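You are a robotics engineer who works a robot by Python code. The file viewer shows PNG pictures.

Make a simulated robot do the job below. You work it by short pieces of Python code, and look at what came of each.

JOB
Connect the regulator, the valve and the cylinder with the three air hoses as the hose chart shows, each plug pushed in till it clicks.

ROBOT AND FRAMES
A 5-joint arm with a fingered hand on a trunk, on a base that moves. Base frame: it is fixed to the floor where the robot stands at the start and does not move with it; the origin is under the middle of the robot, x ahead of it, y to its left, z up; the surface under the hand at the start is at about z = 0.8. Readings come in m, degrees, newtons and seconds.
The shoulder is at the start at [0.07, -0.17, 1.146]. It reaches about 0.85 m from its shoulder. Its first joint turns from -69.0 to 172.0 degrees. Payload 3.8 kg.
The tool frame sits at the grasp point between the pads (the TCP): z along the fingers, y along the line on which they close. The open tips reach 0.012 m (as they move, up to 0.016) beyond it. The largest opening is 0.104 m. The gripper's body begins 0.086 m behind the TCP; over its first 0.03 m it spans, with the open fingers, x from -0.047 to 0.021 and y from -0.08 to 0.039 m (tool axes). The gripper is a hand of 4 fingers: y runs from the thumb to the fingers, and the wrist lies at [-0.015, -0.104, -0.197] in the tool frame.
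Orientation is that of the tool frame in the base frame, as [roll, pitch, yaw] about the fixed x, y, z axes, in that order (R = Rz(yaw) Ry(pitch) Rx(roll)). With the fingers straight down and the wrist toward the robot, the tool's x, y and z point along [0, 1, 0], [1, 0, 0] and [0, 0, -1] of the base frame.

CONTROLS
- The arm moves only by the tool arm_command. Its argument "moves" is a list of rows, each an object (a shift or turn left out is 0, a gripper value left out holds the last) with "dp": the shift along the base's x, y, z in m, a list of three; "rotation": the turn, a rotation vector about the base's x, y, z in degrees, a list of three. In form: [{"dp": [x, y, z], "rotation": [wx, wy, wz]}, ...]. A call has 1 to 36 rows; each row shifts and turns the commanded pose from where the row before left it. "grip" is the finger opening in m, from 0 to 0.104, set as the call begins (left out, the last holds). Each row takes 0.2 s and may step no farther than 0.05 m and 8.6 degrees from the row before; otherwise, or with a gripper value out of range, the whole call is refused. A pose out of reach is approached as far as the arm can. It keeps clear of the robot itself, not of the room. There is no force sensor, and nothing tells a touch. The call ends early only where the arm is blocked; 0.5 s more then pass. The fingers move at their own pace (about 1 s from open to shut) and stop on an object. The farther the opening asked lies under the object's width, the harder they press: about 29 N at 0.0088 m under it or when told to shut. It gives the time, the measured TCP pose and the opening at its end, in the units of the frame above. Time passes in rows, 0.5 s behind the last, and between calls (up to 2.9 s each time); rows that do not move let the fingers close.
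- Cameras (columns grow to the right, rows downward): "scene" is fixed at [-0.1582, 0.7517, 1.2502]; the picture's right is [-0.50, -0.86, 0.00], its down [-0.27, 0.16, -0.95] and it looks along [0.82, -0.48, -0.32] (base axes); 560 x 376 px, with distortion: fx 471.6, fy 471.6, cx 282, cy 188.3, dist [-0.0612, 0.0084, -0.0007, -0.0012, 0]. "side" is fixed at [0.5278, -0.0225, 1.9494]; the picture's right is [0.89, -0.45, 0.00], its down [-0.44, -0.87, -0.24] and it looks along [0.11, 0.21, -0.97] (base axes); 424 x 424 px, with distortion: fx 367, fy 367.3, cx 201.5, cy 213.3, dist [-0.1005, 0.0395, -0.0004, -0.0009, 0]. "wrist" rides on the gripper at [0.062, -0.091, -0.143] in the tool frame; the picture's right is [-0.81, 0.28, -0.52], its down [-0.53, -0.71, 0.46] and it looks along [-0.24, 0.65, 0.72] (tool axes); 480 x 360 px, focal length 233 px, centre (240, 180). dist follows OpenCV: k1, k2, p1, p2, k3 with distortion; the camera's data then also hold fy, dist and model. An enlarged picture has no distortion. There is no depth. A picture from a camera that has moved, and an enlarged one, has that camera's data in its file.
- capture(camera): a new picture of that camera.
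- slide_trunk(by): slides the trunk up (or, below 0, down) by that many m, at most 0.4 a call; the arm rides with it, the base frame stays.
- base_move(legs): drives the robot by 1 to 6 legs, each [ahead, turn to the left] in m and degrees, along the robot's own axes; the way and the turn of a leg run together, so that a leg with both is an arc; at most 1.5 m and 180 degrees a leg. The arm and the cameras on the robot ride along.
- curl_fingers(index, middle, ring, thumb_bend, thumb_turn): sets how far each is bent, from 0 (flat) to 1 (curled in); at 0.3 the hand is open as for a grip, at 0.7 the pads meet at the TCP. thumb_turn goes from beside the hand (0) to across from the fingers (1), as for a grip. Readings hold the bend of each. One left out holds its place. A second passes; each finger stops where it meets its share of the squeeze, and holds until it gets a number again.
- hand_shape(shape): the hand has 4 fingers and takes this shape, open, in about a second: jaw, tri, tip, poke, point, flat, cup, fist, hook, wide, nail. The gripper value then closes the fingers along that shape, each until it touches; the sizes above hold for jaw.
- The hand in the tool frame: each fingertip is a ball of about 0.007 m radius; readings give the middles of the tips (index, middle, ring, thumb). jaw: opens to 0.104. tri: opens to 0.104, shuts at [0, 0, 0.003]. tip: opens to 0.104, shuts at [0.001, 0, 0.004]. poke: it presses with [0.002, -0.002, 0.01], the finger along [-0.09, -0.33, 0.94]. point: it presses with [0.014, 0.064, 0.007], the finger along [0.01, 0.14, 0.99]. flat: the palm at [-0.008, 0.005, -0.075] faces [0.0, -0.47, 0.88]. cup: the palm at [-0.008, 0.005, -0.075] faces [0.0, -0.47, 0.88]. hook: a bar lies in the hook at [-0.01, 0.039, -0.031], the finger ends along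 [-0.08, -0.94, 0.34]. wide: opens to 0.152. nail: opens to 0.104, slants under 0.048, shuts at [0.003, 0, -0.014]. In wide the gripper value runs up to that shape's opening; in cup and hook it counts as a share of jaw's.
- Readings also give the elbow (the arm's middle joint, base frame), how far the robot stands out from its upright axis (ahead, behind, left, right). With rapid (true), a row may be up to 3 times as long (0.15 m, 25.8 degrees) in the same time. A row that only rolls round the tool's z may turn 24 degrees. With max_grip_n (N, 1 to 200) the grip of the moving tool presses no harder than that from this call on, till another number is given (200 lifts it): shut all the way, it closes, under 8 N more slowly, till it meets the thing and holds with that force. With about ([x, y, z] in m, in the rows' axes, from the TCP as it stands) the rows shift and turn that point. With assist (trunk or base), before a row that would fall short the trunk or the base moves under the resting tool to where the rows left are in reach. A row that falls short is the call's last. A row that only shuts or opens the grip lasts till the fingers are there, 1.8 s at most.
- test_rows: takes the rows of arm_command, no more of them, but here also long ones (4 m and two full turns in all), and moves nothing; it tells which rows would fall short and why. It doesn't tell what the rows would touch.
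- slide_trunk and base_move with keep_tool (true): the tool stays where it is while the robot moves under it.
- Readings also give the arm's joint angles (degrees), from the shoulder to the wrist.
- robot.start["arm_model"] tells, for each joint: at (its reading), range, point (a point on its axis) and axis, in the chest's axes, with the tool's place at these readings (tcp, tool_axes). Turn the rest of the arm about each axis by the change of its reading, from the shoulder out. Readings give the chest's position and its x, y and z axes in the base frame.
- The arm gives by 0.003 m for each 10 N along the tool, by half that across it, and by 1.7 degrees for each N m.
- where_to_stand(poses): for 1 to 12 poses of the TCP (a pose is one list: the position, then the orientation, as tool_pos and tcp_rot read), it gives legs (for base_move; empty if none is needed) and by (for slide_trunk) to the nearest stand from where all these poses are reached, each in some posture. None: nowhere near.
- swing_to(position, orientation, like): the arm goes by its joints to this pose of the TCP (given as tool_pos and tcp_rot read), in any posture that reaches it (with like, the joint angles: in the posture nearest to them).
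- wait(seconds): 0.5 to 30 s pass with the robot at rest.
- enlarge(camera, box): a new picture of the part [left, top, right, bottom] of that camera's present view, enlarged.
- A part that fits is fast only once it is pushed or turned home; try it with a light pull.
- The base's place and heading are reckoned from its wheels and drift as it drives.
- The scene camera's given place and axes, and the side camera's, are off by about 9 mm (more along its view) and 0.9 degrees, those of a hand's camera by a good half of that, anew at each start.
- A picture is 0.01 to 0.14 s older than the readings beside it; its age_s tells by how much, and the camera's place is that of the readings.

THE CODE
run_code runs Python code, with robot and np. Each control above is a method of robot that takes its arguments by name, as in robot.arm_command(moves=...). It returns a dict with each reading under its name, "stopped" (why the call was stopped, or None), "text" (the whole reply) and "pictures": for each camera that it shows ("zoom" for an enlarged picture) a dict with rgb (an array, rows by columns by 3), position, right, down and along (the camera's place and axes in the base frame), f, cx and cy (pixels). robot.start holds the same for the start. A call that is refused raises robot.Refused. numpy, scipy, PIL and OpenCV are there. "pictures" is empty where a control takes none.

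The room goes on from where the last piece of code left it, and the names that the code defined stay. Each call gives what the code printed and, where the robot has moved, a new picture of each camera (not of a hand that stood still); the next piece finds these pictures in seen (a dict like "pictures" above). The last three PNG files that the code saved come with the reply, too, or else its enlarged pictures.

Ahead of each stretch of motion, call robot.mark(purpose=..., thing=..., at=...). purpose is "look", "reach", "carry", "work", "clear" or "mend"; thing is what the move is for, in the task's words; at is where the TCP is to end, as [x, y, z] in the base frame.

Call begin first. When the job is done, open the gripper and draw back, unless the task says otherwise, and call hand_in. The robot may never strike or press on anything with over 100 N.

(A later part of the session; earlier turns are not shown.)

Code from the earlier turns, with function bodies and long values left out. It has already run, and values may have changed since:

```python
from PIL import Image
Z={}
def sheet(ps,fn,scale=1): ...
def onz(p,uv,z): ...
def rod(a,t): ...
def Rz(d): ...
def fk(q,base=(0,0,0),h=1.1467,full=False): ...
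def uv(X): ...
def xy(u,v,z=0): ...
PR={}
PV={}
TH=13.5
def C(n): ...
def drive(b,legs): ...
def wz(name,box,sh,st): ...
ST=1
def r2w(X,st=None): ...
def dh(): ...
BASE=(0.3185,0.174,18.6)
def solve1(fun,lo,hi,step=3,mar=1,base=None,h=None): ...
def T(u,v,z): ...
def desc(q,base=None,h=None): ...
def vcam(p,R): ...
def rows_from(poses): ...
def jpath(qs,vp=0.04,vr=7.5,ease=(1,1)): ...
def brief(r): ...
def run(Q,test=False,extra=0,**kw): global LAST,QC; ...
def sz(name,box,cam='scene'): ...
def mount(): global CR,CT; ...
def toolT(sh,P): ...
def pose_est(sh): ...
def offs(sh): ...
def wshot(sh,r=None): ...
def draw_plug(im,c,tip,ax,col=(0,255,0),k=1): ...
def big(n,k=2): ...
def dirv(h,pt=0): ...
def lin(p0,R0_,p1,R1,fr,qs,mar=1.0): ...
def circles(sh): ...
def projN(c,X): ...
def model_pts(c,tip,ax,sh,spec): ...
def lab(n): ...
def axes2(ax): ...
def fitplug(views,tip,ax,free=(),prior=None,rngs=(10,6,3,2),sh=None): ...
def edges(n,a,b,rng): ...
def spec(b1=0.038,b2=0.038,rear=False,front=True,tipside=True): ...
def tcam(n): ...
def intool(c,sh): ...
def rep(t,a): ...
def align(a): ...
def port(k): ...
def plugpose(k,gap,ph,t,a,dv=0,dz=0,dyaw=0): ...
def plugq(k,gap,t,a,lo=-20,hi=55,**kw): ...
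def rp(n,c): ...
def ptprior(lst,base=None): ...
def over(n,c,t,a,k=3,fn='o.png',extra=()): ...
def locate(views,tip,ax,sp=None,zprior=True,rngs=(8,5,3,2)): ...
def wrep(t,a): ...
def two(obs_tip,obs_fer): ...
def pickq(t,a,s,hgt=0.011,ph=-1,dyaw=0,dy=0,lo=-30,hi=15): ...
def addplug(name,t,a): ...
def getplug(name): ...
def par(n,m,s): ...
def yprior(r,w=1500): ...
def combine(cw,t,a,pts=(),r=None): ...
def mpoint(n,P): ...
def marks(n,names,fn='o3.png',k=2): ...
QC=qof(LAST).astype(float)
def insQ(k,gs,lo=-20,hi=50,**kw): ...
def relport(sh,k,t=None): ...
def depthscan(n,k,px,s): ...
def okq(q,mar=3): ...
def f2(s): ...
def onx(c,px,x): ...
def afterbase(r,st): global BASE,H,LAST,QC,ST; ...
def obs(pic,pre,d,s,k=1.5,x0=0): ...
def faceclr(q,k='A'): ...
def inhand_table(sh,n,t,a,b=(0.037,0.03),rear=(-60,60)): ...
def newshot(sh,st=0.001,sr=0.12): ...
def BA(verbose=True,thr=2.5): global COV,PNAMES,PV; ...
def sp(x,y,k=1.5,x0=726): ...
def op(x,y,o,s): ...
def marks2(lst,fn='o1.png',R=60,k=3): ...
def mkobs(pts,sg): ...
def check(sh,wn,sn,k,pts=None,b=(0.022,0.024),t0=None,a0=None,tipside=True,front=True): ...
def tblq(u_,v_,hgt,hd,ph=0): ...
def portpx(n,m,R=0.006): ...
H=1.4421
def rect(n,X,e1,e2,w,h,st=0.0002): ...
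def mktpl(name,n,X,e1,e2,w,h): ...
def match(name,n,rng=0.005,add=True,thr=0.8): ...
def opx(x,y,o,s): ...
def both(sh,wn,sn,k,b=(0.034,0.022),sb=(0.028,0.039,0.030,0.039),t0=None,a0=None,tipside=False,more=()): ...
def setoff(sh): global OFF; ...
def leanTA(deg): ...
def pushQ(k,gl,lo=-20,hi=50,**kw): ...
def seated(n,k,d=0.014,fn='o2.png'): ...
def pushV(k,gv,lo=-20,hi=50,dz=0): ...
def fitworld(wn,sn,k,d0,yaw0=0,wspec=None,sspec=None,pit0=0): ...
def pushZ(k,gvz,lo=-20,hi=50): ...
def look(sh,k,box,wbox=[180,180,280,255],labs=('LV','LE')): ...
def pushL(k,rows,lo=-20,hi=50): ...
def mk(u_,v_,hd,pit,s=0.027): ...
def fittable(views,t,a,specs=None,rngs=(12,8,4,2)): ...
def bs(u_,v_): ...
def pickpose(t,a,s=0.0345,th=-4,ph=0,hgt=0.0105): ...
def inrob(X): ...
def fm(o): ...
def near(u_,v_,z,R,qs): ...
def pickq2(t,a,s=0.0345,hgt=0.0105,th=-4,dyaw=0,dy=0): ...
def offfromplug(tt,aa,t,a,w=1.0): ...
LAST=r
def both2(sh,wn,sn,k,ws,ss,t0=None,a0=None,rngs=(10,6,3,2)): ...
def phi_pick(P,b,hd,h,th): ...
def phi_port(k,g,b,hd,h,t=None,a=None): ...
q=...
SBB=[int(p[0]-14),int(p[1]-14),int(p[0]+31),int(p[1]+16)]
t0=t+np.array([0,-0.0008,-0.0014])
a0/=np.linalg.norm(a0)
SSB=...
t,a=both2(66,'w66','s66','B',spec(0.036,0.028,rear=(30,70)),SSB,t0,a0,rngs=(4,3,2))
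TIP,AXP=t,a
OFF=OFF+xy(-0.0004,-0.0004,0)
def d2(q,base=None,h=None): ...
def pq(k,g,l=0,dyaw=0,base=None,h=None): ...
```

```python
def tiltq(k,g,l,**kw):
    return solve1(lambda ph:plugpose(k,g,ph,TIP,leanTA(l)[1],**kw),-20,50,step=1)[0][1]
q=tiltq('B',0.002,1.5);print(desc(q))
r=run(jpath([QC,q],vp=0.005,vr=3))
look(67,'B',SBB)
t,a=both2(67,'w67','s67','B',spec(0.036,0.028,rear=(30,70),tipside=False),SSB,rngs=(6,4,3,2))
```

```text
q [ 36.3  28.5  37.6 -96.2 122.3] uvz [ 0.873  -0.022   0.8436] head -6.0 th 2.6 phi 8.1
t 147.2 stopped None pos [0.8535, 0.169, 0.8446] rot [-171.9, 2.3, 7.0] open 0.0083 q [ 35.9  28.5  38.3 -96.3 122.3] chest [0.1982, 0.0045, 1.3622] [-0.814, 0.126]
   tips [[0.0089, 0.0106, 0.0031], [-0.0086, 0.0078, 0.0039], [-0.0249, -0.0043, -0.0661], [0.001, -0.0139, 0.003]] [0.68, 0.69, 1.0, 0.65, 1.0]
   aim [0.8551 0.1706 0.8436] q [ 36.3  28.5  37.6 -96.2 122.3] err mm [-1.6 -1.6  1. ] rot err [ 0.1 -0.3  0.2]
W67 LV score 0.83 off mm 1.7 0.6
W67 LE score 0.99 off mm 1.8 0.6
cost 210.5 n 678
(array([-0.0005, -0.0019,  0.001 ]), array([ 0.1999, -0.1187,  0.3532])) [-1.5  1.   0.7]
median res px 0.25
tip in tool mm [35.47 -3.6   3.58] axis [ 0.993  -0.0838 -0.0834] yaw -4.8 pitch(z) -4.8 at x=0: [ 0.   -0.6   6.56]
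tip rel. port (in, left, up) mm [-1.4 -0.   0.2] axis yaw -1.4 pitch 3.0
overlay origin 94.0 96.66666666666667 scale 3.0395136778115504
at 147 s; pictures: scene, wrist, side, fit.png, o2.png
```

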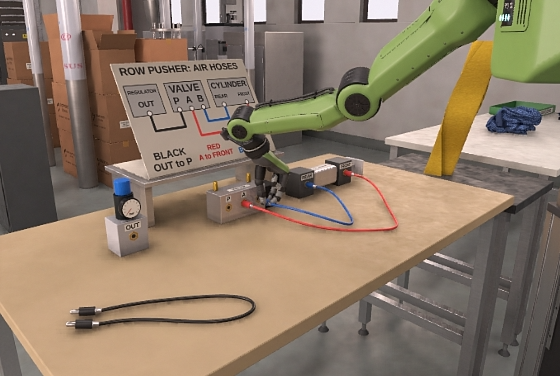

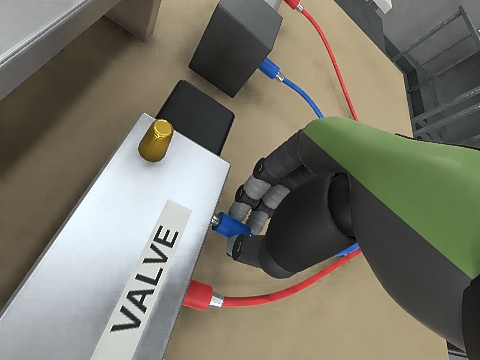

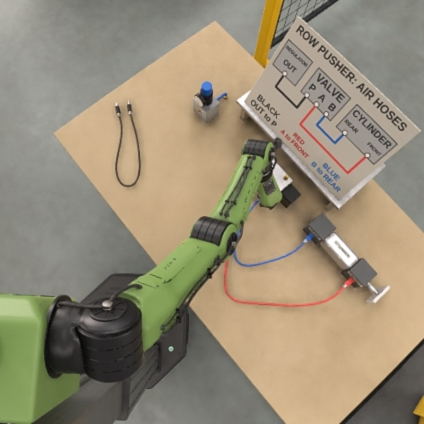

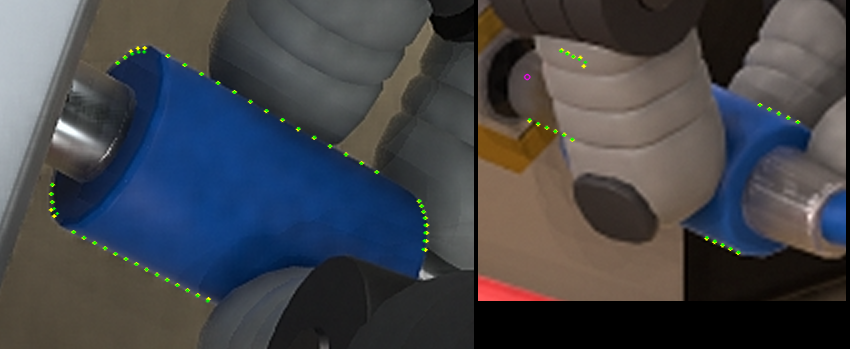

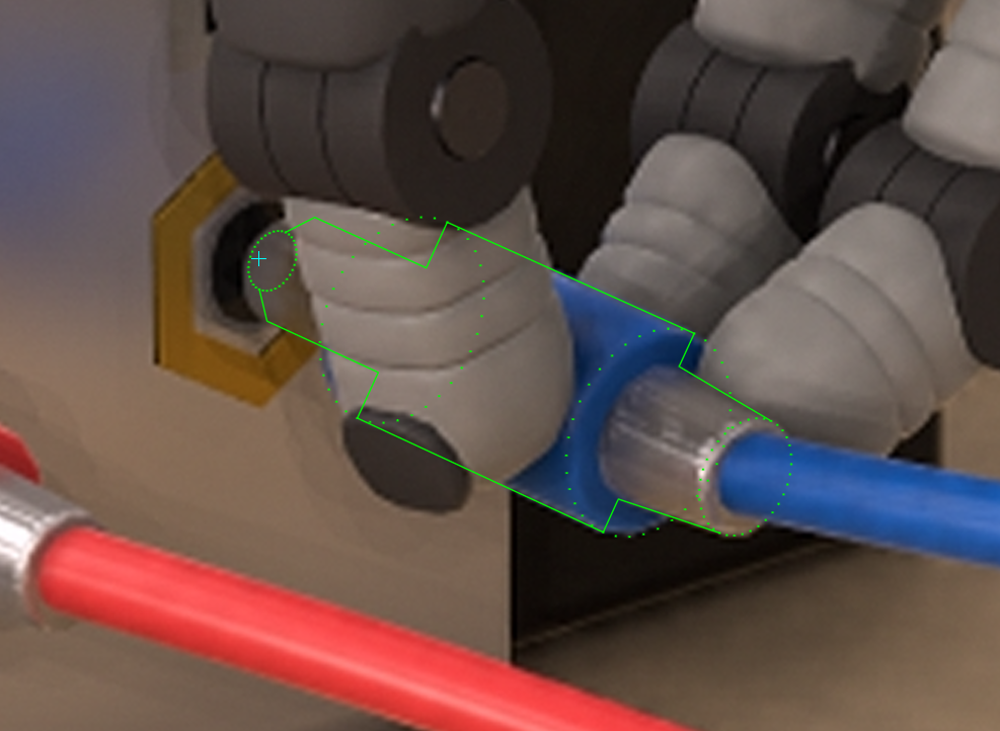

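```python
TIP,AXP=t,a;setoff(67)
def gq(k,g,l,dv=0,dz=0): return solve1(lambda ph:plugpose(k,g,ph,*leanTA(l),dv=dv,dz=dz),-20,50,step=1)[0][1]
Q=[QC,gq('B',-0.0005,2.8,dz=-0.0016,dv=0.0005),gq('B',-0.0025,2.8,dz=-0.0014,dv=0.0004),gq('B',-0.0045,3.2,dz=-0.0009,dv=0.0002),gq('B',-0.0065,3.8,dz=-0.0003),gq('B',-0.008,4.4,dz=0.0002)]
for q in Q: print(desc(q))
robot.mark(purpose='work',thing='blue hose plug into valve port B',at=[float(v) for v in r2w(fk(gq('B',-0.014,5),BASE,H)[0])])
r=run(Q)
look(68,'B',SBB)
SS=[('side','rb',1,0.034,0.039,6),('side','rb',-1,0.035,0.039,5)];WS=[('side','rb',1,0.026,0.038,10),('side','rb',-1,0.023,0.028,6),('arc',5,50,80,6)]
tw,aw=fitworld('w68','s68','B',0.0075,0,WS,SS,pit0=2)
p_,R_=toolT(68,PV);rep(R_.T@(tw-p_),R_.T@aw)
```

```text
OFF mm [-0.5 -1.7  1.1]
q [ 36.3  28.5  37.6 -96.2 122.3] uvz [ 0.8732 -0.0215  0.8436] head -6.0 th 2.6 phi 8.1
q [ 36.1  28.7  37.8 -95.7 120.9] uvz [ 0.8751 -0.0223  0.8437] head -4.6 th 2.7 phi 8.3
q [ 36.7  28.8  36.8 -95.1 120.7] uvz [ 0.8771 -0.0224  0.8439] head -4.6 th 2.7 phi 8.5
q [ 36.7  28.9  36.8 -94.8 120.9] uvz [ 0.8791 -0.0226  0.8444] head -4.7 th 2.3 phi 8.6
q [ 36.5  28.9  37.3 -94.6 121.2] uvz [ 0.881  -0.0228  0.845 ] head -4.8 th 1.7 phi 8.8
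q [ 36.2  29.   38.  -94.5 121.6] uvz [ 0.8824 -0.0228  0.8454] head -4.9 th 1.1 phi 8.9
t 148.8 stopped None pos [0.8615, 0.1699, 0.8473] rot [-171.1, 1.4, 7.9] open 0.0083 q [ 36.4  28.9  37.6 -94.6 121.5] chest [0.1977, 0.0044, 1.3622] [-0.814, 0.126]
   tips [[0.0089, 0.0106, 0.0031], [-0.008, 0.0081, 0.0029], [-0.0249, -0.0043, -0.0661], [0.001, -0.0139, 0.003]] [0.68, 0.7, 1.0, 0.65, 1.0]
   aim [0.8644 0.1714 0.8454] q [ 36.2  29.   38.  -94.5 121.6] err mm [-2.9 -1.5  1.9] rot err [-0.   0.3 -0. ]
W68 LV score 0.84 off mm -1.2 1.2
W68 LE score 0.94 off mm -1.1 1.2
cost 212.8 n 682
(array([-0.0024, -0.0016,  0.0011]), array([-0.0194,  0.2264, -0.062 ])) [ 6.3 -0.4  2.8]
median res px 0.3
tip rel. port [ 5.8 -0.2  0.1] yaw -0.6 pitch 0.9
overlay origin 77.0 90.33333333333333 scale 3.0769230769230766
tip in tool mm [35.01 -3.32  6.3 ] axis [ 0.9966 -0.0777 -0.0265] yaw -4.5 pitch(z) -1.5 at x=0: [ 0.   -0.59  7.23]
at 149 s; pictures: scene, wrist, side, fit.png, o2.png
```

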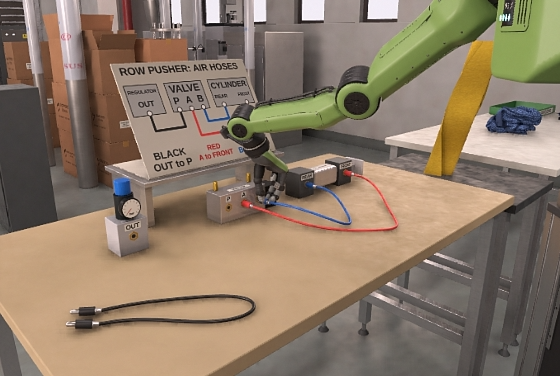

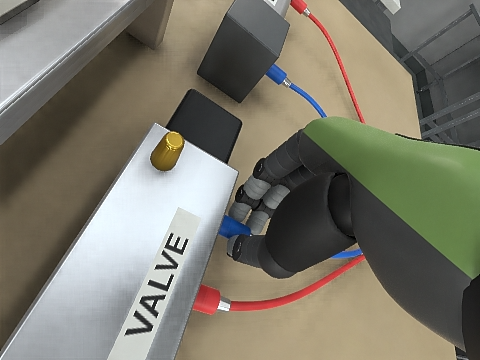

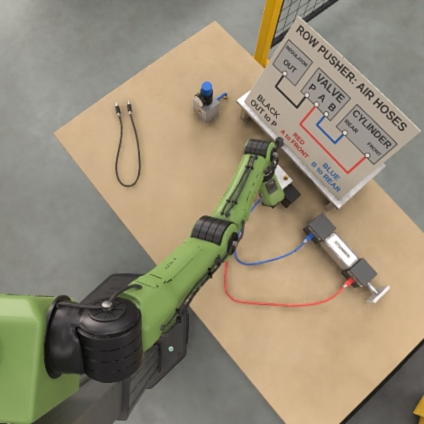

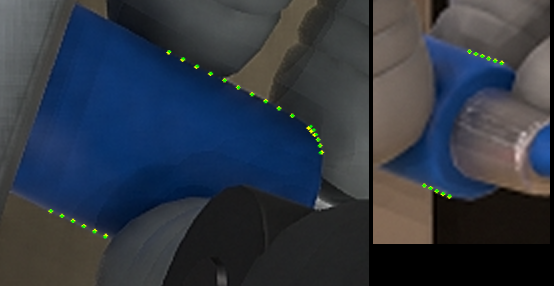

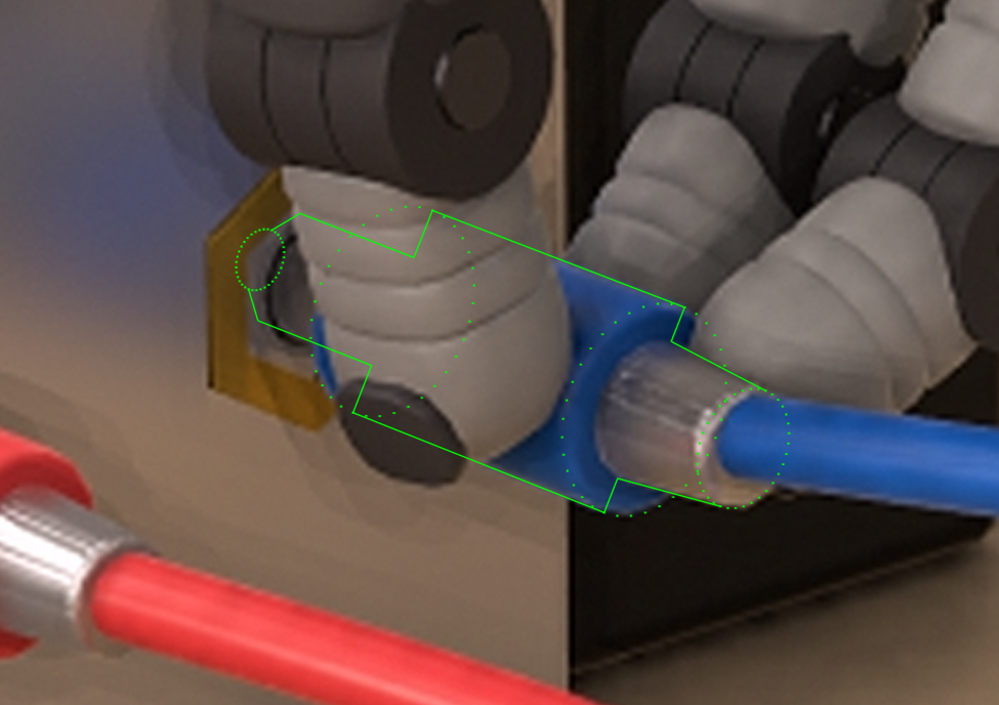

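```python
TIP,AXP=R_.T@(tw-p_),R_.T@aw
Q=[QC]+[gq('B',g,l,dv=v,dz=z) for g,l,v,z in[(-0.009,0.4,0.0,0.0),(-0.0115,0.9,0.0004,0.0002),(-0.014,1.4,0.0008,0.0004),(-0.0165,1.9,0.0012,0.0005),(-0.019,2.3,0.0016,0.0006)]]
print(desc(Q[-1]),desc(gq('B',-0.027,3.5,dv=0.002)))
r=run(Q,grip=0,max_grip_n=17)
look(69,'B',SBB)
WS=[('side','rb',1,0.028,0.038,10),('side','rb',-1,0.025,0.029,6),('arc',5,50,80,6)]
tw,aw=fitworld('w69','s69','B',0.009,0,WS,SS,pit0=2)
p_,R_=toolT(69,PV);rep(R_.T@(tw-p_),R_.T@aw)
```

```text
q [ 38.   29.3  35.  -91.5 121.2] uvz [ 0.8938 -0.0215  0.8465] head -4.7 th 0.0 phi 10.2 q [ 39.1  29.6  32.7 -89.  121.4] uvz [ 0.9017 -0.0212  0.8459] head -4.9 th -1.1 phi 11.1
t 150.4 stopped None pos [0.8698, 0.172, 0.8463] rot [-170.1, 0.5, 8.2] open 0.0064 q [ 37.9  29.3  34.8 -91.8 121. ] chest [0.1965, 0.0048, 1.3619] [-0.814, 0.126]
   tips [[0.0091, 0.0099, 0.0043], [-0.0089, 0.0089, 0.0041], [-0.0249, -0.0043, -0.0661], [-0.001, -0.0118, 0.0019]] [0.68, 0.68, 1.0, 0.66, 1.0]
   aim [0.875  0.1754 0.8465] q [ 38.   29.3  35.  -91.5 121.2] err mm [-5.2 -3.4 -0.2] rot err [-0.3  0.5  0.1]
W69 LV score 0.83 off mm -0.5 -0.1
W69 LE score 0.81 off mm -0.5 -0.1
cost 213.1 n 686
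(array([-0.0044, -0.0038,  0.0008]), array([-0.1936,  0.4653,  0.0591])) [14.7 -0.1  1.4]
median res px 0.35
tip rel. port [12.8 -0.   0. ] yaw 1.2 pitch 0.8
overlay origin 55.0 83.33333333333333 scale 3.0425963488843815
tip in tool mm [33.13 -2.96  7.67] axis [ 0.995  -0.1003 -0.0047] yaw -5.8 pitch(z) -0.3 at x=0: [0.   0.38 7.83]
at 150 s; pictures: scene, wrist, side, fit.png, o2.png
```

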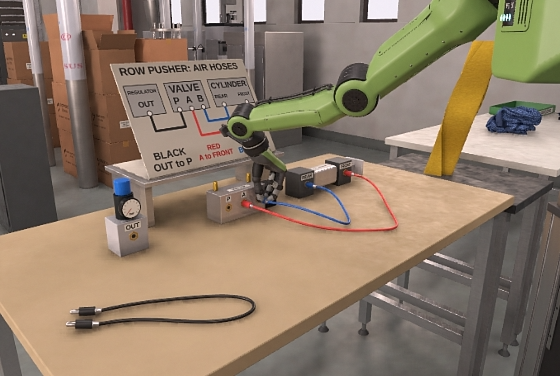

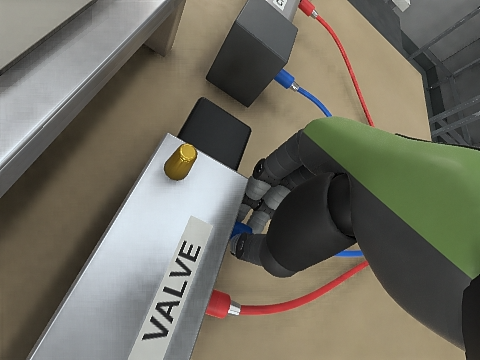

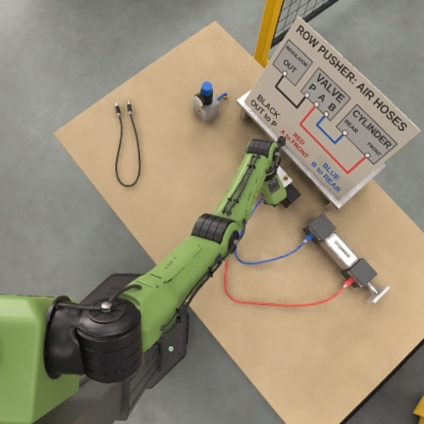

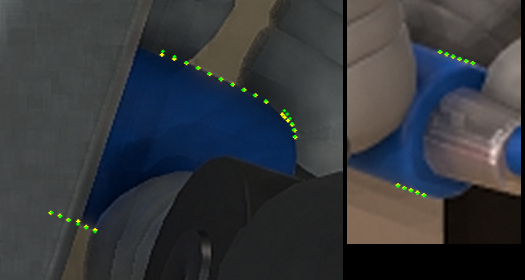

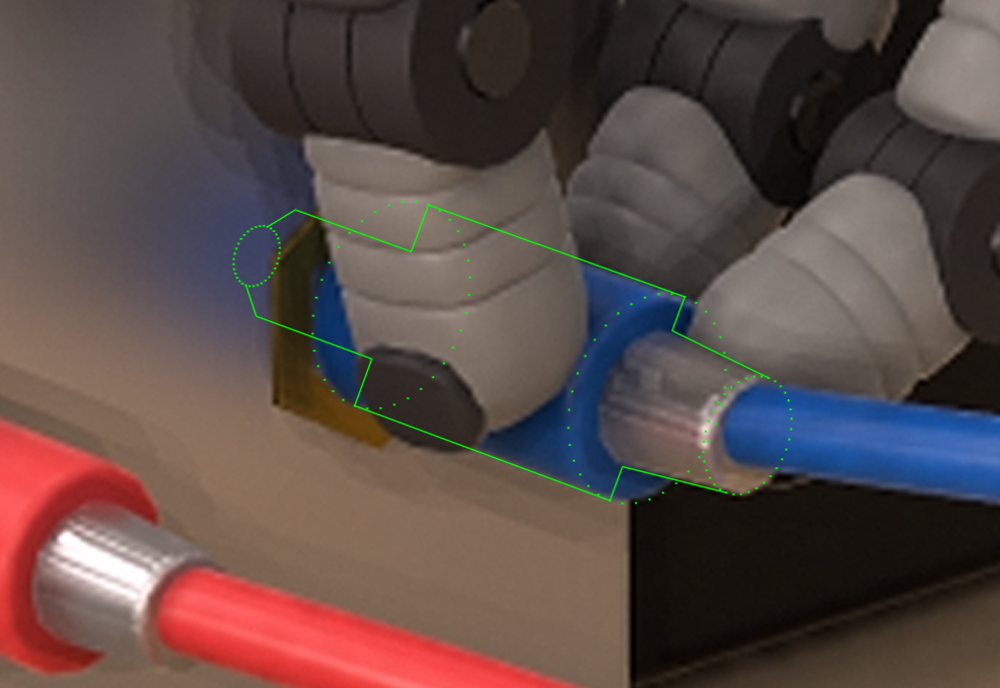

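```python
Q=[QC]+[gq('B',g,l,dv=v,dz=z) for g,l,v,z in[(-0.0205,2.6,0.0019,0.0006),(-0.022,2.9,0.0022,0.0006),(-0.0235,3.1,0.0024,0.0006)]]
r=run(Q)
look(70,'B',SBB);seated('s70','B')
```

```text
t 151.3 stopped None pos [0.8695, 0.1724, 0.8469] rot [-169.6, 0.0, 7.7] open 0.0052 q [ 38.5  29.3  33.4 -90.8 121.3] chest [0.1946, 0.0036, 1.3613] [-0.814, 0.126]
   tips [[0.0074, 0.0108, 0.0037], [-0.008, 0.0098, 0.005], [-0.0249, -0.0043, -0.0661], [-0.001, -0.0118, 0.0019]] [0.67, 0.67, 1.0, 0.66, 1.0]
   aim [0.8791 0.1772 0.8465] q [ 38.5  29.4  34.1 -90.2 121.4] err mm [-9.6 -4.8  0.4] rot err [-0.4  0.7 -0.3]
W70 LV score 0.81 off mm -0.6 0.0
W70 LE no match 0.80
cost 213.4 n 688
(array([-0.0078, -0.0053, -0.    ]), array([-0.5371,  0.7403, -0.2663])) [15.5 -0.3  0.9]
overlay origin 51.333333333333336 82.33333333333333 scale 3.0800821355236137
at 151 s; pictures: scene, wrist, side, o2.png
```

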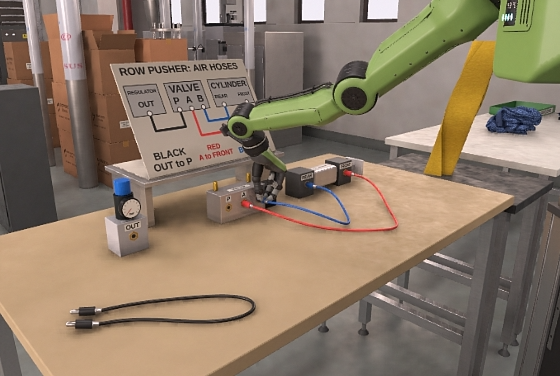

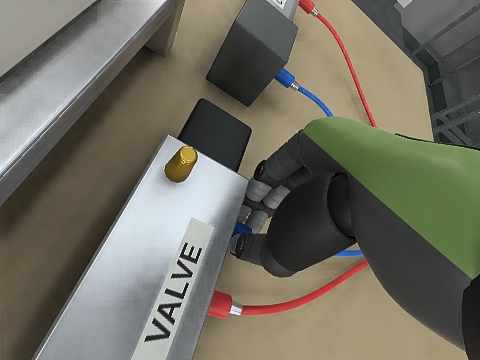

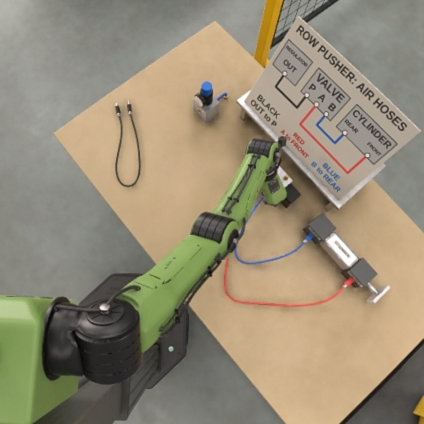

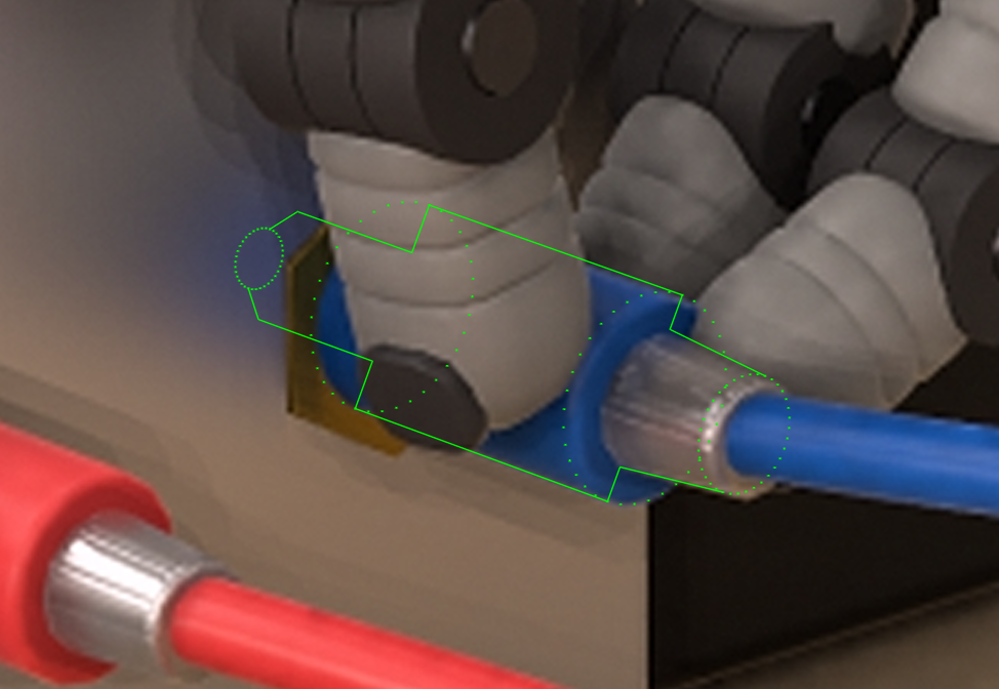

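```python
def depthfit(n,k,spec_,d0=0.0138):
    X,yw=port(k);a0=dirv(yw)
    def pr(t,a,s):
        d=Rz(-yw)@(t-a*0.007-X);aw=Rz(-yw)@a;return [d[1]*20000,d[2]*3000,aw[1]*100]
    t,a,_=fitplug([(n,C(n),spec_)],X+a0*d0,a0,prior=pr,rngs=(4,3,2));d=Rz(-yw)@(t-X);aw=Rz(-yw)@a
    print(n,k,'tip',(d*1000).round(2),'yaw %.1f pitch %.1f'%(np.degrees(np.arctan2(aw[1],aw[0])),np.degrees(np.arcsin(aw[2]))));return Image.open('fit.png').convert('RGB')
SD_=[('side','rb',1,0.034,0.039,6),('side','rb',-1,0.033,0.039,6),('arc',3,-70,-15,10),('arc',5,-70,10,10)]
ims=[np.array(depthfit(n,k,SD_)) for n,k in(('s50','A'),('s62','REAR'),('s69','B'),('s70','B'))]
sheet(ims,'c.png')
X,yw=port('B');p_,R_=toolT(70,PV)
for f in LAST['fingertips']: print((Rz(-yw)@(p_+R_@np.array(f)-X)*1000).round(1))
wz('w70z',[220,150,290,240],70,ST);sheet([Z['w70z']],'d.png',2)
```

```text
median res px 0.13
s50 A tip [15.25  0.48 -0.06] yaw 3.9 pitch 2.8
median res px 0.22
s62 REAR tip [15.23  0.41 -0.05] yaw 3.4 pitch 1.5
median res px 0.38
s69 B tip [13.69  0.26 -0.17] yaw 2.1 pitch 0.7
median res px 0.38
s70 B tip [14.62  0.22 -0.15] yaw 1.8 pitch 0.7
[-13.3 -12.2   1. ]
[-28.5  -9.7  -0.1]
[-45.1  -7.   72.4]
[-19.7  10.3   6.8]
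at 151 s; pictures: fit.png, c.png, d.png
```

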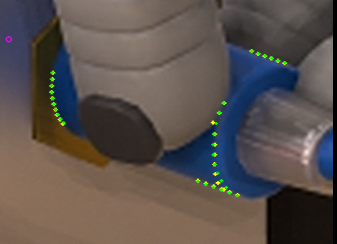

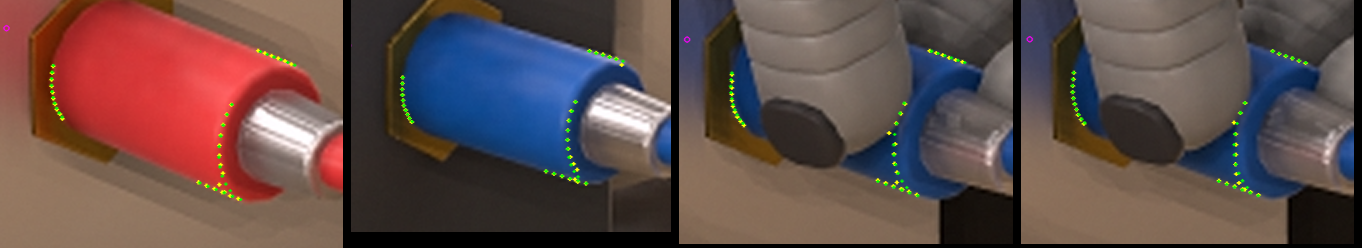

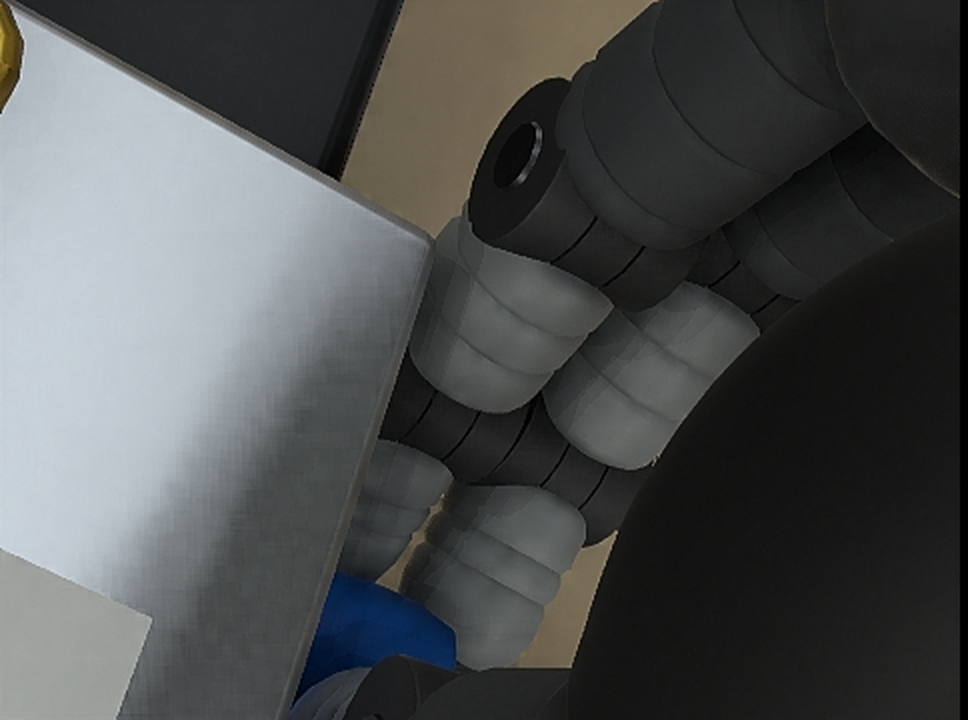

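```python
Q=[QC]+[gq('B',g,l,dv=v,dz=z) for g,l,v,z in[(-0.020,3.1,0.0016,0.0004),(-0.016,3.1,0.0006,0.0),(-0.0125,3.1,-0.0002,-0.0003),(-0.0095,3.1,-0.0008,-0.0005)]]
r=run(Q,grip=0,max_grip_n=15)
look(71,'B',SBB);depthfit('s71','B',SD_);seated('s71','B')
```

```text
t 152.6 stopped None pos [0.8683, 0.1727, 0.8473] rot [-170.7, -0.9, 8.0] open 0.0053 q [ 34.6  29.2  40.9 -94.2 122.9] chest [0.1995, 0.0059, 1.3611] [-0.814, 0.126]
   tips [[0.0098, 0.0088, 0.0037], [-0.0089, 0.0077, 0.0037], [-0.0249, -0.0043, -0.0661], [0.0012, -0.0127, 0.0029]] [0.68, 0.7, 1.0, 0.66, 1.0]
   aim [0.8661 0.1713 0.8454] q [ 34.1  29.1  41.5 -94.6 123. ] err mm [2.2 1.4 1.9] rot err [0.3 0.  0. ]
W71 LV score 0.81 off mm -0.8 0.4
W71 LE score 0.87 off mm -1.0 0.6
cost 214.9 n 692
(array([ 0.0024, -0.0003,  0.0013]), array([ 0.2491, -0.1645, -0.136 ])) [12.7 -0.7  1.8]
median res px 0.31
s71 B tip [14.59  0.14  0.23] yaw 1.1 pitch 2.4
overlay origin 51.333333333333336 82.33333333333333 scale 3.0800821355236137
at 153 s; pictures: scene, wrist, side, fit.png, o2.png
```

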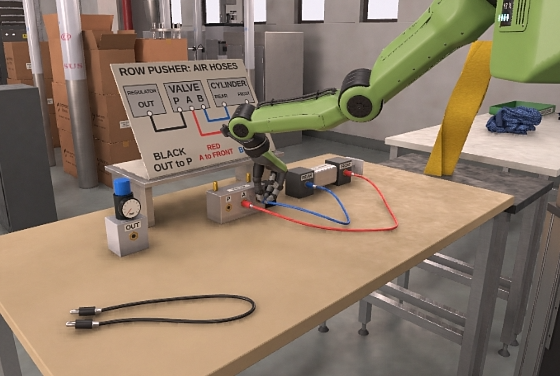

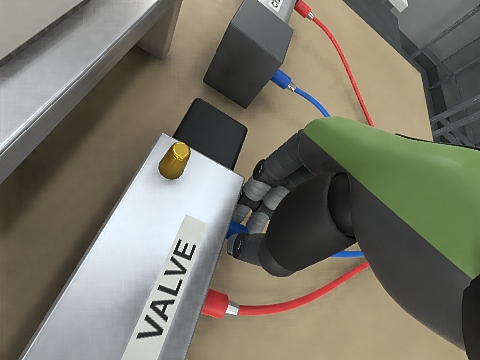

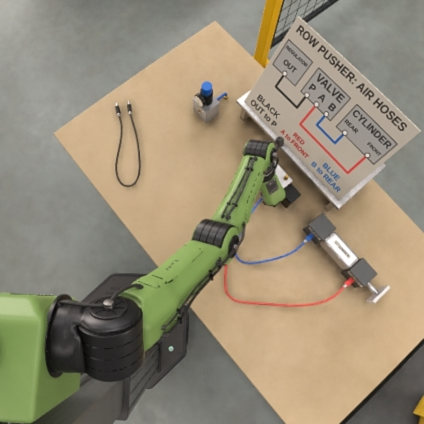

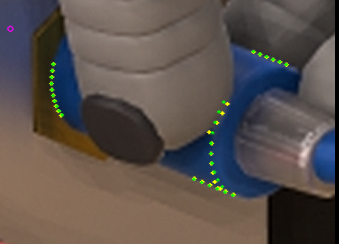

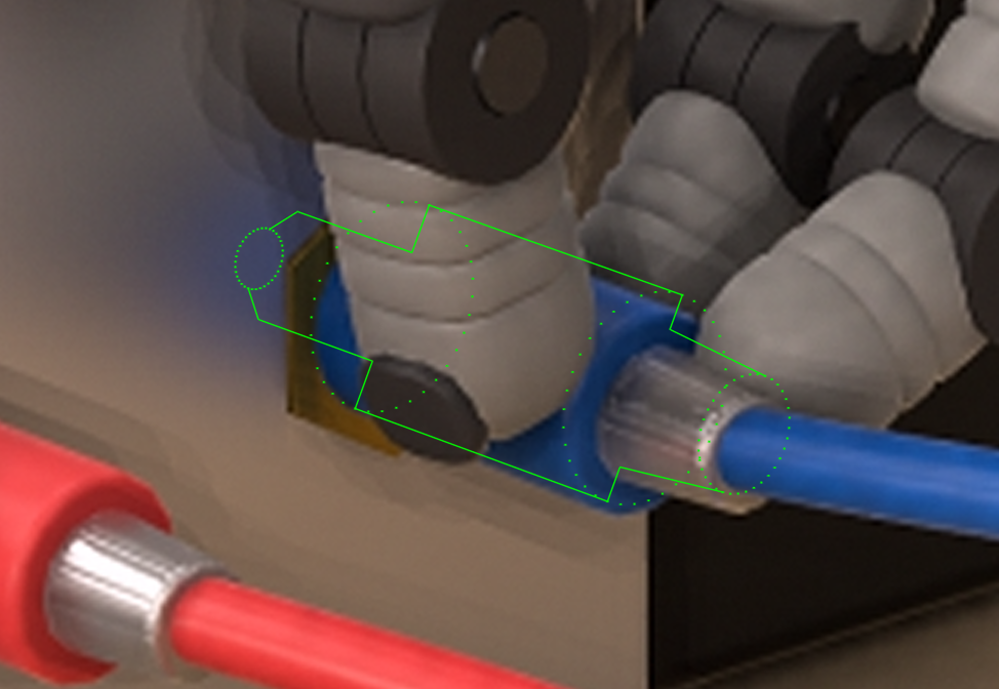

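```python
Q=[QC]+[gq('B',g,l,dv=v,dz=z) for g,l,v,z in[(-0.0075,3.1,-0.0012,-0.0005),(-0.006,3.1,-0.0015,-0.0005)]]
r=run(Q)
look(72,'B',SBB);depthfit('s72','B',SD_);seated('s72','B')
sz('sk',[58,298,108,332]);sz('vk',[98,92,148,142],'side');sheet([Z['sk'],Z['vk']],'c.png')
```

```text
t 153.4 stopped None pos [0.8633, 0.1706, 0.8493] rot [-171.3, -0.9, 7.9] open 0.0039 q [ 33.6  29.1  42.8 -95.6 123.2] chest [0.1981, 0.0053, 1.3618] [-0.814, 0.126]
   tips [[0.0081, 0.0077, 0.0035], [-0.0079, 0.0066, 0.0045], [-0.0249, -0.0063, -0.0609], [0.0012, -0.0117, 0.0035]] [0.69, 0.7, 0.99, 0.67, 1.0]
   aim [0.8627 0.17   0.8454] q [ 33.1  29.   43.2 -95.7 123.4] err mm [0.6 0.6 3.9] rot err [ 0.1  0.  -0.1]
W72 LV score 0.83 off mm 0.1 -1.1
W72 LE score 0.97 off mm 0.0 -1.0
cost 216.1 n 696
(array([ 0.0013, -0.0007,  0.0034]), array([ 0.2133, -0.0321, -0.1489])) [ 7.8 -1.4  3.8]
median res px 0.6
s72 B tip [14.81  0.24 -1.07] yaw 1.9 pitch -0.1
overlay origin 51.333333333333336 82.33333333333333 scale 3.0800821355236137
at 153 s; pictures: scene, wrist, side, fit.png, o2.png, c.png
```

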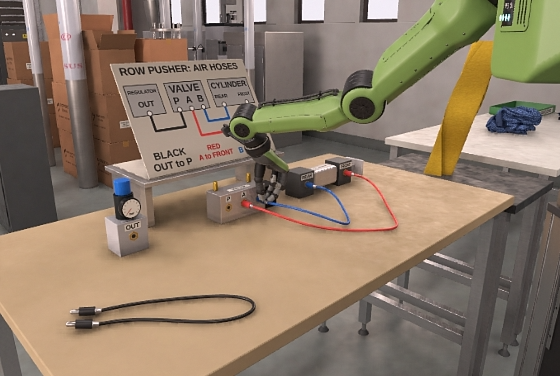

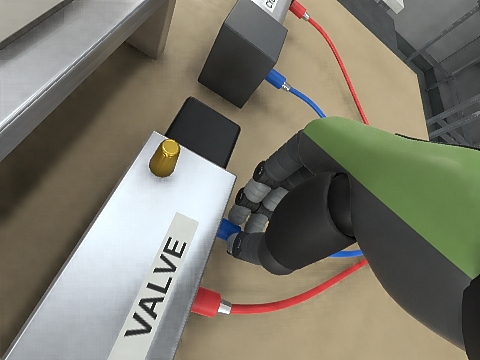

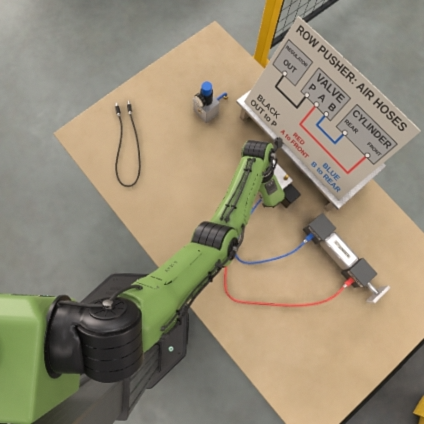

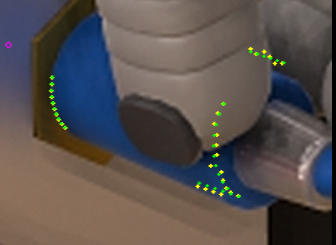

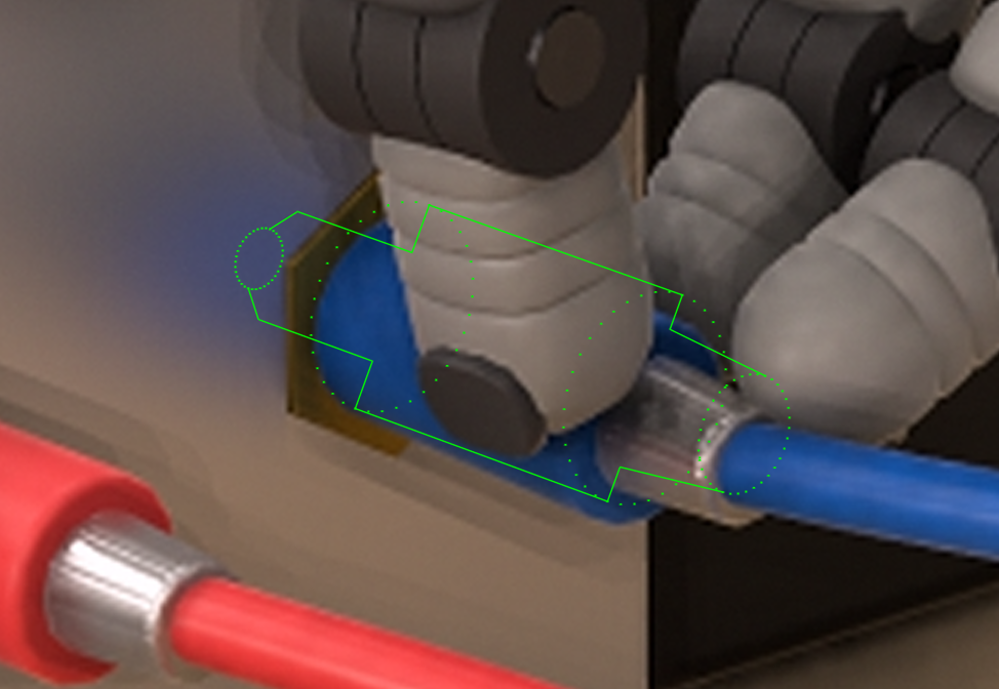

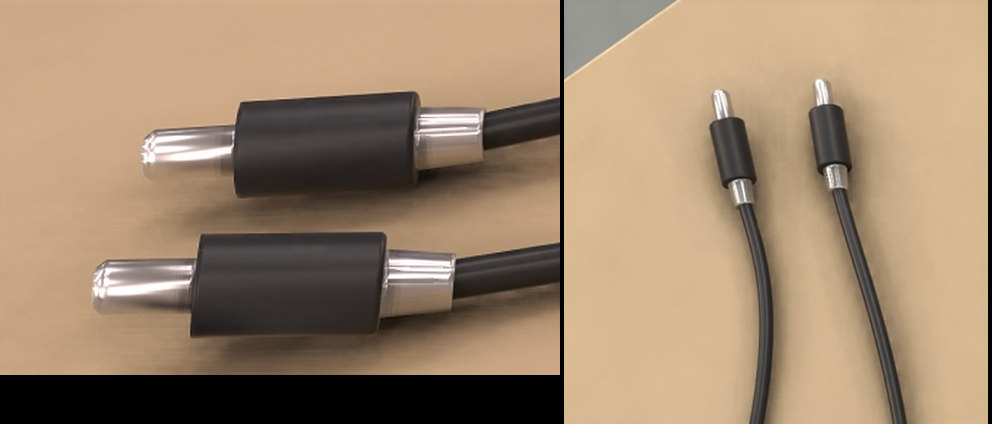

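```python
t,a=two([('sk',(142,154)),('vk',(821.5-564,80))],[('sk',(484,135)),('vk',(838-564,189))]);K1=fittable(['sk','vk'],t,a,rngs=(5,3,2));Image.open('fit.png').save('f1.png')
t,a=two([('sk',(92,287)),('vk',(720-564,90))],[('sk',(455,283)),('vk',(743-564,205))]);K2=fittable(['sk','vk'],t,a,rngs=(5,3,2))
pts_=[(103,309),(130,303.5),(165,298.5),(200,296),(230,296),(247,299),(254,305),(252,311),(240,316.5),(215,319.5),(170,320.5),(130,321),(99,323.5)]
P_=np.array([onz(C('sc_now'),q_,0.805) for q_ in pts_]);print(np.array([uv(x) for x in P_])[[0,6,-1]].round(3),np.linalg.norm(np.diff(P_,axis=0),axis=1).sum())
for legs in([[0.15,47]],[[0.18,45]],[[0.21,43]]):
    e=drive(BASE,legs);hd=e[2]+dh()-TH;print(legs,uv(r2w(np.r_[e[:2],0])).round(3),round(hd,1),'pick',phi_pick(K1,e[:2],hd,H,-6))
    for h2 in(38,43,48): print('   P',h2,phi_port('P',0.03,e[:2],h2,H),phi_port('P',-0.027,e[:2],h2,H))
```

```text
len 0.049868171726773665 miss [0.0001 0.0001] [0.0004 0.0004]
tip uvz [0.7553 0.5398 0.8103] head 60.0 pitch 4.6
median res px 0.41
tip uvz [0.7548 0.5399 0.8104] head 60.5 pitch 4.7
body centre [0.7415 0.5164 0.8082] height 0.0072
len 0.05039258095209844 miss [0.0001 0.0001] [0.0002 0.0002]
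tip uvz [0.7187 0.5606 0.814 ] head 62.3 pitch 9.8
median res px 0.43
tip uvz [0.7183 0.5607 0.8143] head 63.3 pitch 10.3
body centre [0.7063 0.5369 0.8095] height 0.0085
[[0.737 0.487 0.805]
 [0.568 0.292 0.805]
 [0.7   0.511 0.805]] 0.5496054697962136
[[0.15, 47]] [0.243 0.101 0.   ] 95.5 pick [(0.7, [5, 34, 71, -91, 120])]
   P 38 [(14.5, [17, 22, 77, -104, 124])] [(15.6, [27, 23, 59, -96, 120])]
   P 43 [(9.1, [14, 25, 77, -106, 127])] [(10.5, [24, 27, 60, -98, 123])]
   P 48 [(3.3, [11, 29, 76, -109, 130])] [(5.1, [21, 30, 60, -100, 125])]
[[0.18, 45]] [0.255 0.128 0.   ] 93.5 pick [(1.6, [1, 33, 79, -93, 120])]
   P 38 [(11.8, [13, 24, 80, -105, 124])] [(12.9, [23, 25, 64, -98, 120])]
   P 43 [(6.2, [10, 27, 81, -108, 128])] [(7.6, [20, 29, 65, -100, 123])]
   P 48 [(0.3, [7, 30, 80, -111, 131])] [(2.0, [17, 32, 65, -103, 126])]
[[0.21, 43]] [0.268 0.155 0.   ] 91.5 pick [(2.7, [-3, 32, 85, -95, 121])]
   P 38 [(9.0, [9, 26, 84, -107, 124])] [(10.1, [19, 27, 69, -100, 120])]
   P 43 [(3.4, [6, 29, 84, -109, 128])] [(4.7, [16, 30, 69, -102, 124])]
   P 48 [(-2.7, [3, 32, 83, -112, 132])] [(-1.1, [12, 33, 69, -105, 127])]
at 153 s; pictures: f1.png, fit.png
```

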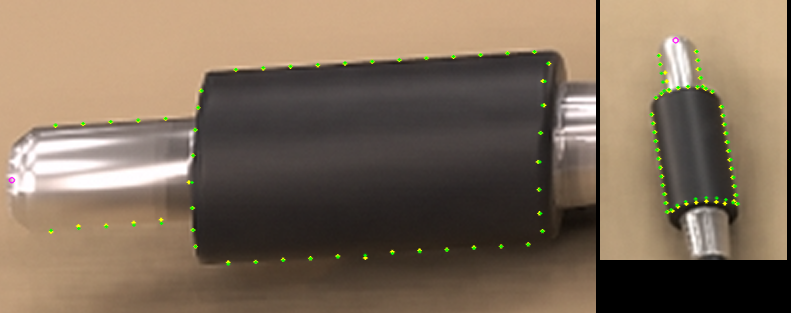

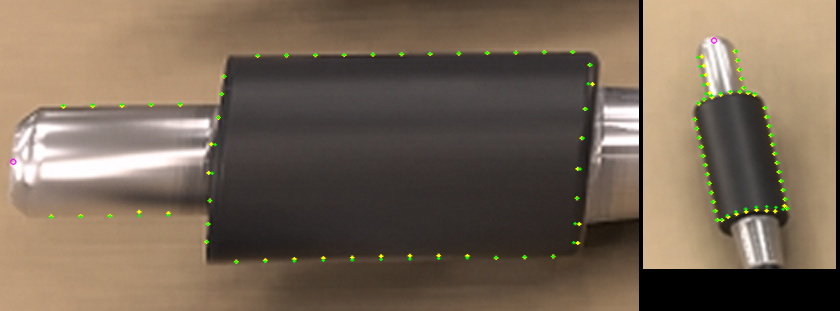

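```python
pc,Rc=fk(QC,BASE,H)
q1=near(0.872,-0.021,0.870,Rc,QC);q2=near(0.79,-0.05,0.895,Rz(6)@Rc@rod([0,1,0],np.radians(6)),q1)
Q=[QC,QC]+list(jpath([QC,q1,q2],vp=0.04,vr=6))
for q in Q: print(desc(q))
for f in(0.33,0.66,1): print(desc(q2,drive(BASE,[[0.15*f,47.5*f]])))
robot.mark(purpose='clear',thing='blue hose plug in valve port B',at=[float(v) for v in r2w(fk(q2,BASE,H)[0])])
r=run(Q,grip=0.023,max_grip_n=12)
sz('s73',SBB);seated('s73','B')
G=K1[0]-K1[1]*0.0345
robot.mark(purpose='reach',thing='black hose plug',at=[float(G[0]),float(G[1]),0.812])
r=robot.base_move(legs=[[0.15,47.5]]);afterbase(r,7);PR['st7_a']=(PR['st7_a'][0]+1.0,2.0)+tuple(PR['st7_a'][2:]);PV['st7_a']=PR['st7_a'][0];print(desc(QC))
wshot(73);sheet([Z['W73']],'c.png',2)
```

```text
q [ 33.1  29.   43.2 -95.7 123.4] uvz [ 0.8806 -0.0243  0.8454] head -4.8 th -0.9 phi 8.6
q [ 33.1  29.   43.2 -95.7 123.4] uvz [ 0.8806 -0.0243  0.8454] head -4.8 th -0.9 phi 8.6
q [ 33.1  29.   43.2 -95.7 123.4] uvz [ 0.8806 -0.0243  0.8454] head -4.8 th -0.9 phi 8.6
q [ 31.7  29.1  48.3 -99.5 123.6] uvz [ 0.8775 -0.0218  0.8579] head -4.6 th -1.2 phi 8.0
q [  30.4   29.5   52.7 -105.3  123.8] uvz [ 0.8667 -0.0258  0.8718] head -5.5 th 0.2 phi 6.1
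q [  31.6   29.9   50.5 -109.6  122.6] uvz [ 0.8535 -0.0378  0.8764] head -7.6 th 4.5 phi 3.2
q [  34.6   30.1   44.4 -111.6  120.7] uvz [ 0.8443 -0.0453  0.8782] head -9.7 th 9.4 phi 1.2
q [  38.4   30.2   36.8 -112.4  118.7] uvz [ 0.8348 -0.0496  0.8798] head -11.9 th 14.5 phi -0.3
q [  42.5   30.2   28.6 -112.8  116.8] uvz [ 0.8231 -0.0517  0.8826] head -14.2 th 19.7 phi -1.5
q [  46.6   30.3   20.3 -113.   115.1] uvz [ 0.8087 -0.0517  0.8872] head -16.4 th 24.9 phi -2.7
q [  49.5   30.3   14.4 -113.   113.9] uvz [ 0.7971 -0.0506  0.8917] head -18.0 th 28.6 phi -3.5
q [  51.    30.3   11.4 -113.   113.3] uvz [ 0.7909 -0.0498  0.8944] head -18.7 th 30.4 phi -3.8
q [  51.    30.3   11.4 -113.   113.3] uvz [0.7994 0.1519 0.8944] head -3.0 th 30.4 phi -3.8
q [  51.    30.3   11.4 -113.   113.3] uvz [0.7532 0.3483 0.8944] head 12.6 th 30.4 phi -3.8
q [  51.    30.3   11.4 -113.   113.3] uvz [0.6519 0.5299 0.8944] head 28.8 th 30.4 phi -3.8
t 156.7 stopped None pos [0.7781, 0.1249, 0.8954] rot [176.2, 30.8, -5.9] open 0.0232 q [  51.2   30.2   11.2 -113.   113.2] chest [0.1982, 0.0053, 1.3618] [-0.814, 0.126]
   tips [[0.0087, 0.018, 0.0035], [-0.0088, 0.0189, 0.0037], [-0.0249, -0.0073, -0.055], [0.0002, -0.0194, 0.0036]] [0.61, 0.61, 0.95, 0.61, 1.0]
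   aim [0.7808 0.1253 0.8944] q [  51.    30.3   11.4 -113.   113.3] err mm [-2.7 -0.4  1. ] rot err [0.1 0.3 0. ]
overlay origin 51.333333333333336 82.33333333333333 scale 3.0800821355236137
t 159.7 stopped None pos [0.5265, 0.6484, 0.8954] rot [176.2, 30.6, 40.3] open 0.0232 q [  51.1   30.2   11.2 -113.   113.2] chest [0.2112, 0.1462, 1.3611] [-0.814, 0.126]
   tips [[0.0087, 0.018, 0.0035], [-0.0088, 0.0189, 0.0037], [-0.0249, -0.0073, -0.055], [0.0002, -0.0194, 0.0036]] [0.61, 0.61, 0.95, 0.61, 1.0]
[0.2116, 0.1476, 107.6] [[-0.3005, 0.9538, -0.0004], [-0.9538, -0.3005, 0.0001], [-0.0001, 0.0004, 1.0]]
BASE (0.2112, 0.1462, 107.48732365074149) 1.3611 FK-read [-0.2557 -1.0161 -0.0639]
q [  51.1   30.2   11.2 -113.   113.2] uvz [0.6506 0.5229 0.8953] head 28.5 th 30.7 phi -3.8
at 160 s; pictures: scene, wrist, side, o2.png, c.png
```

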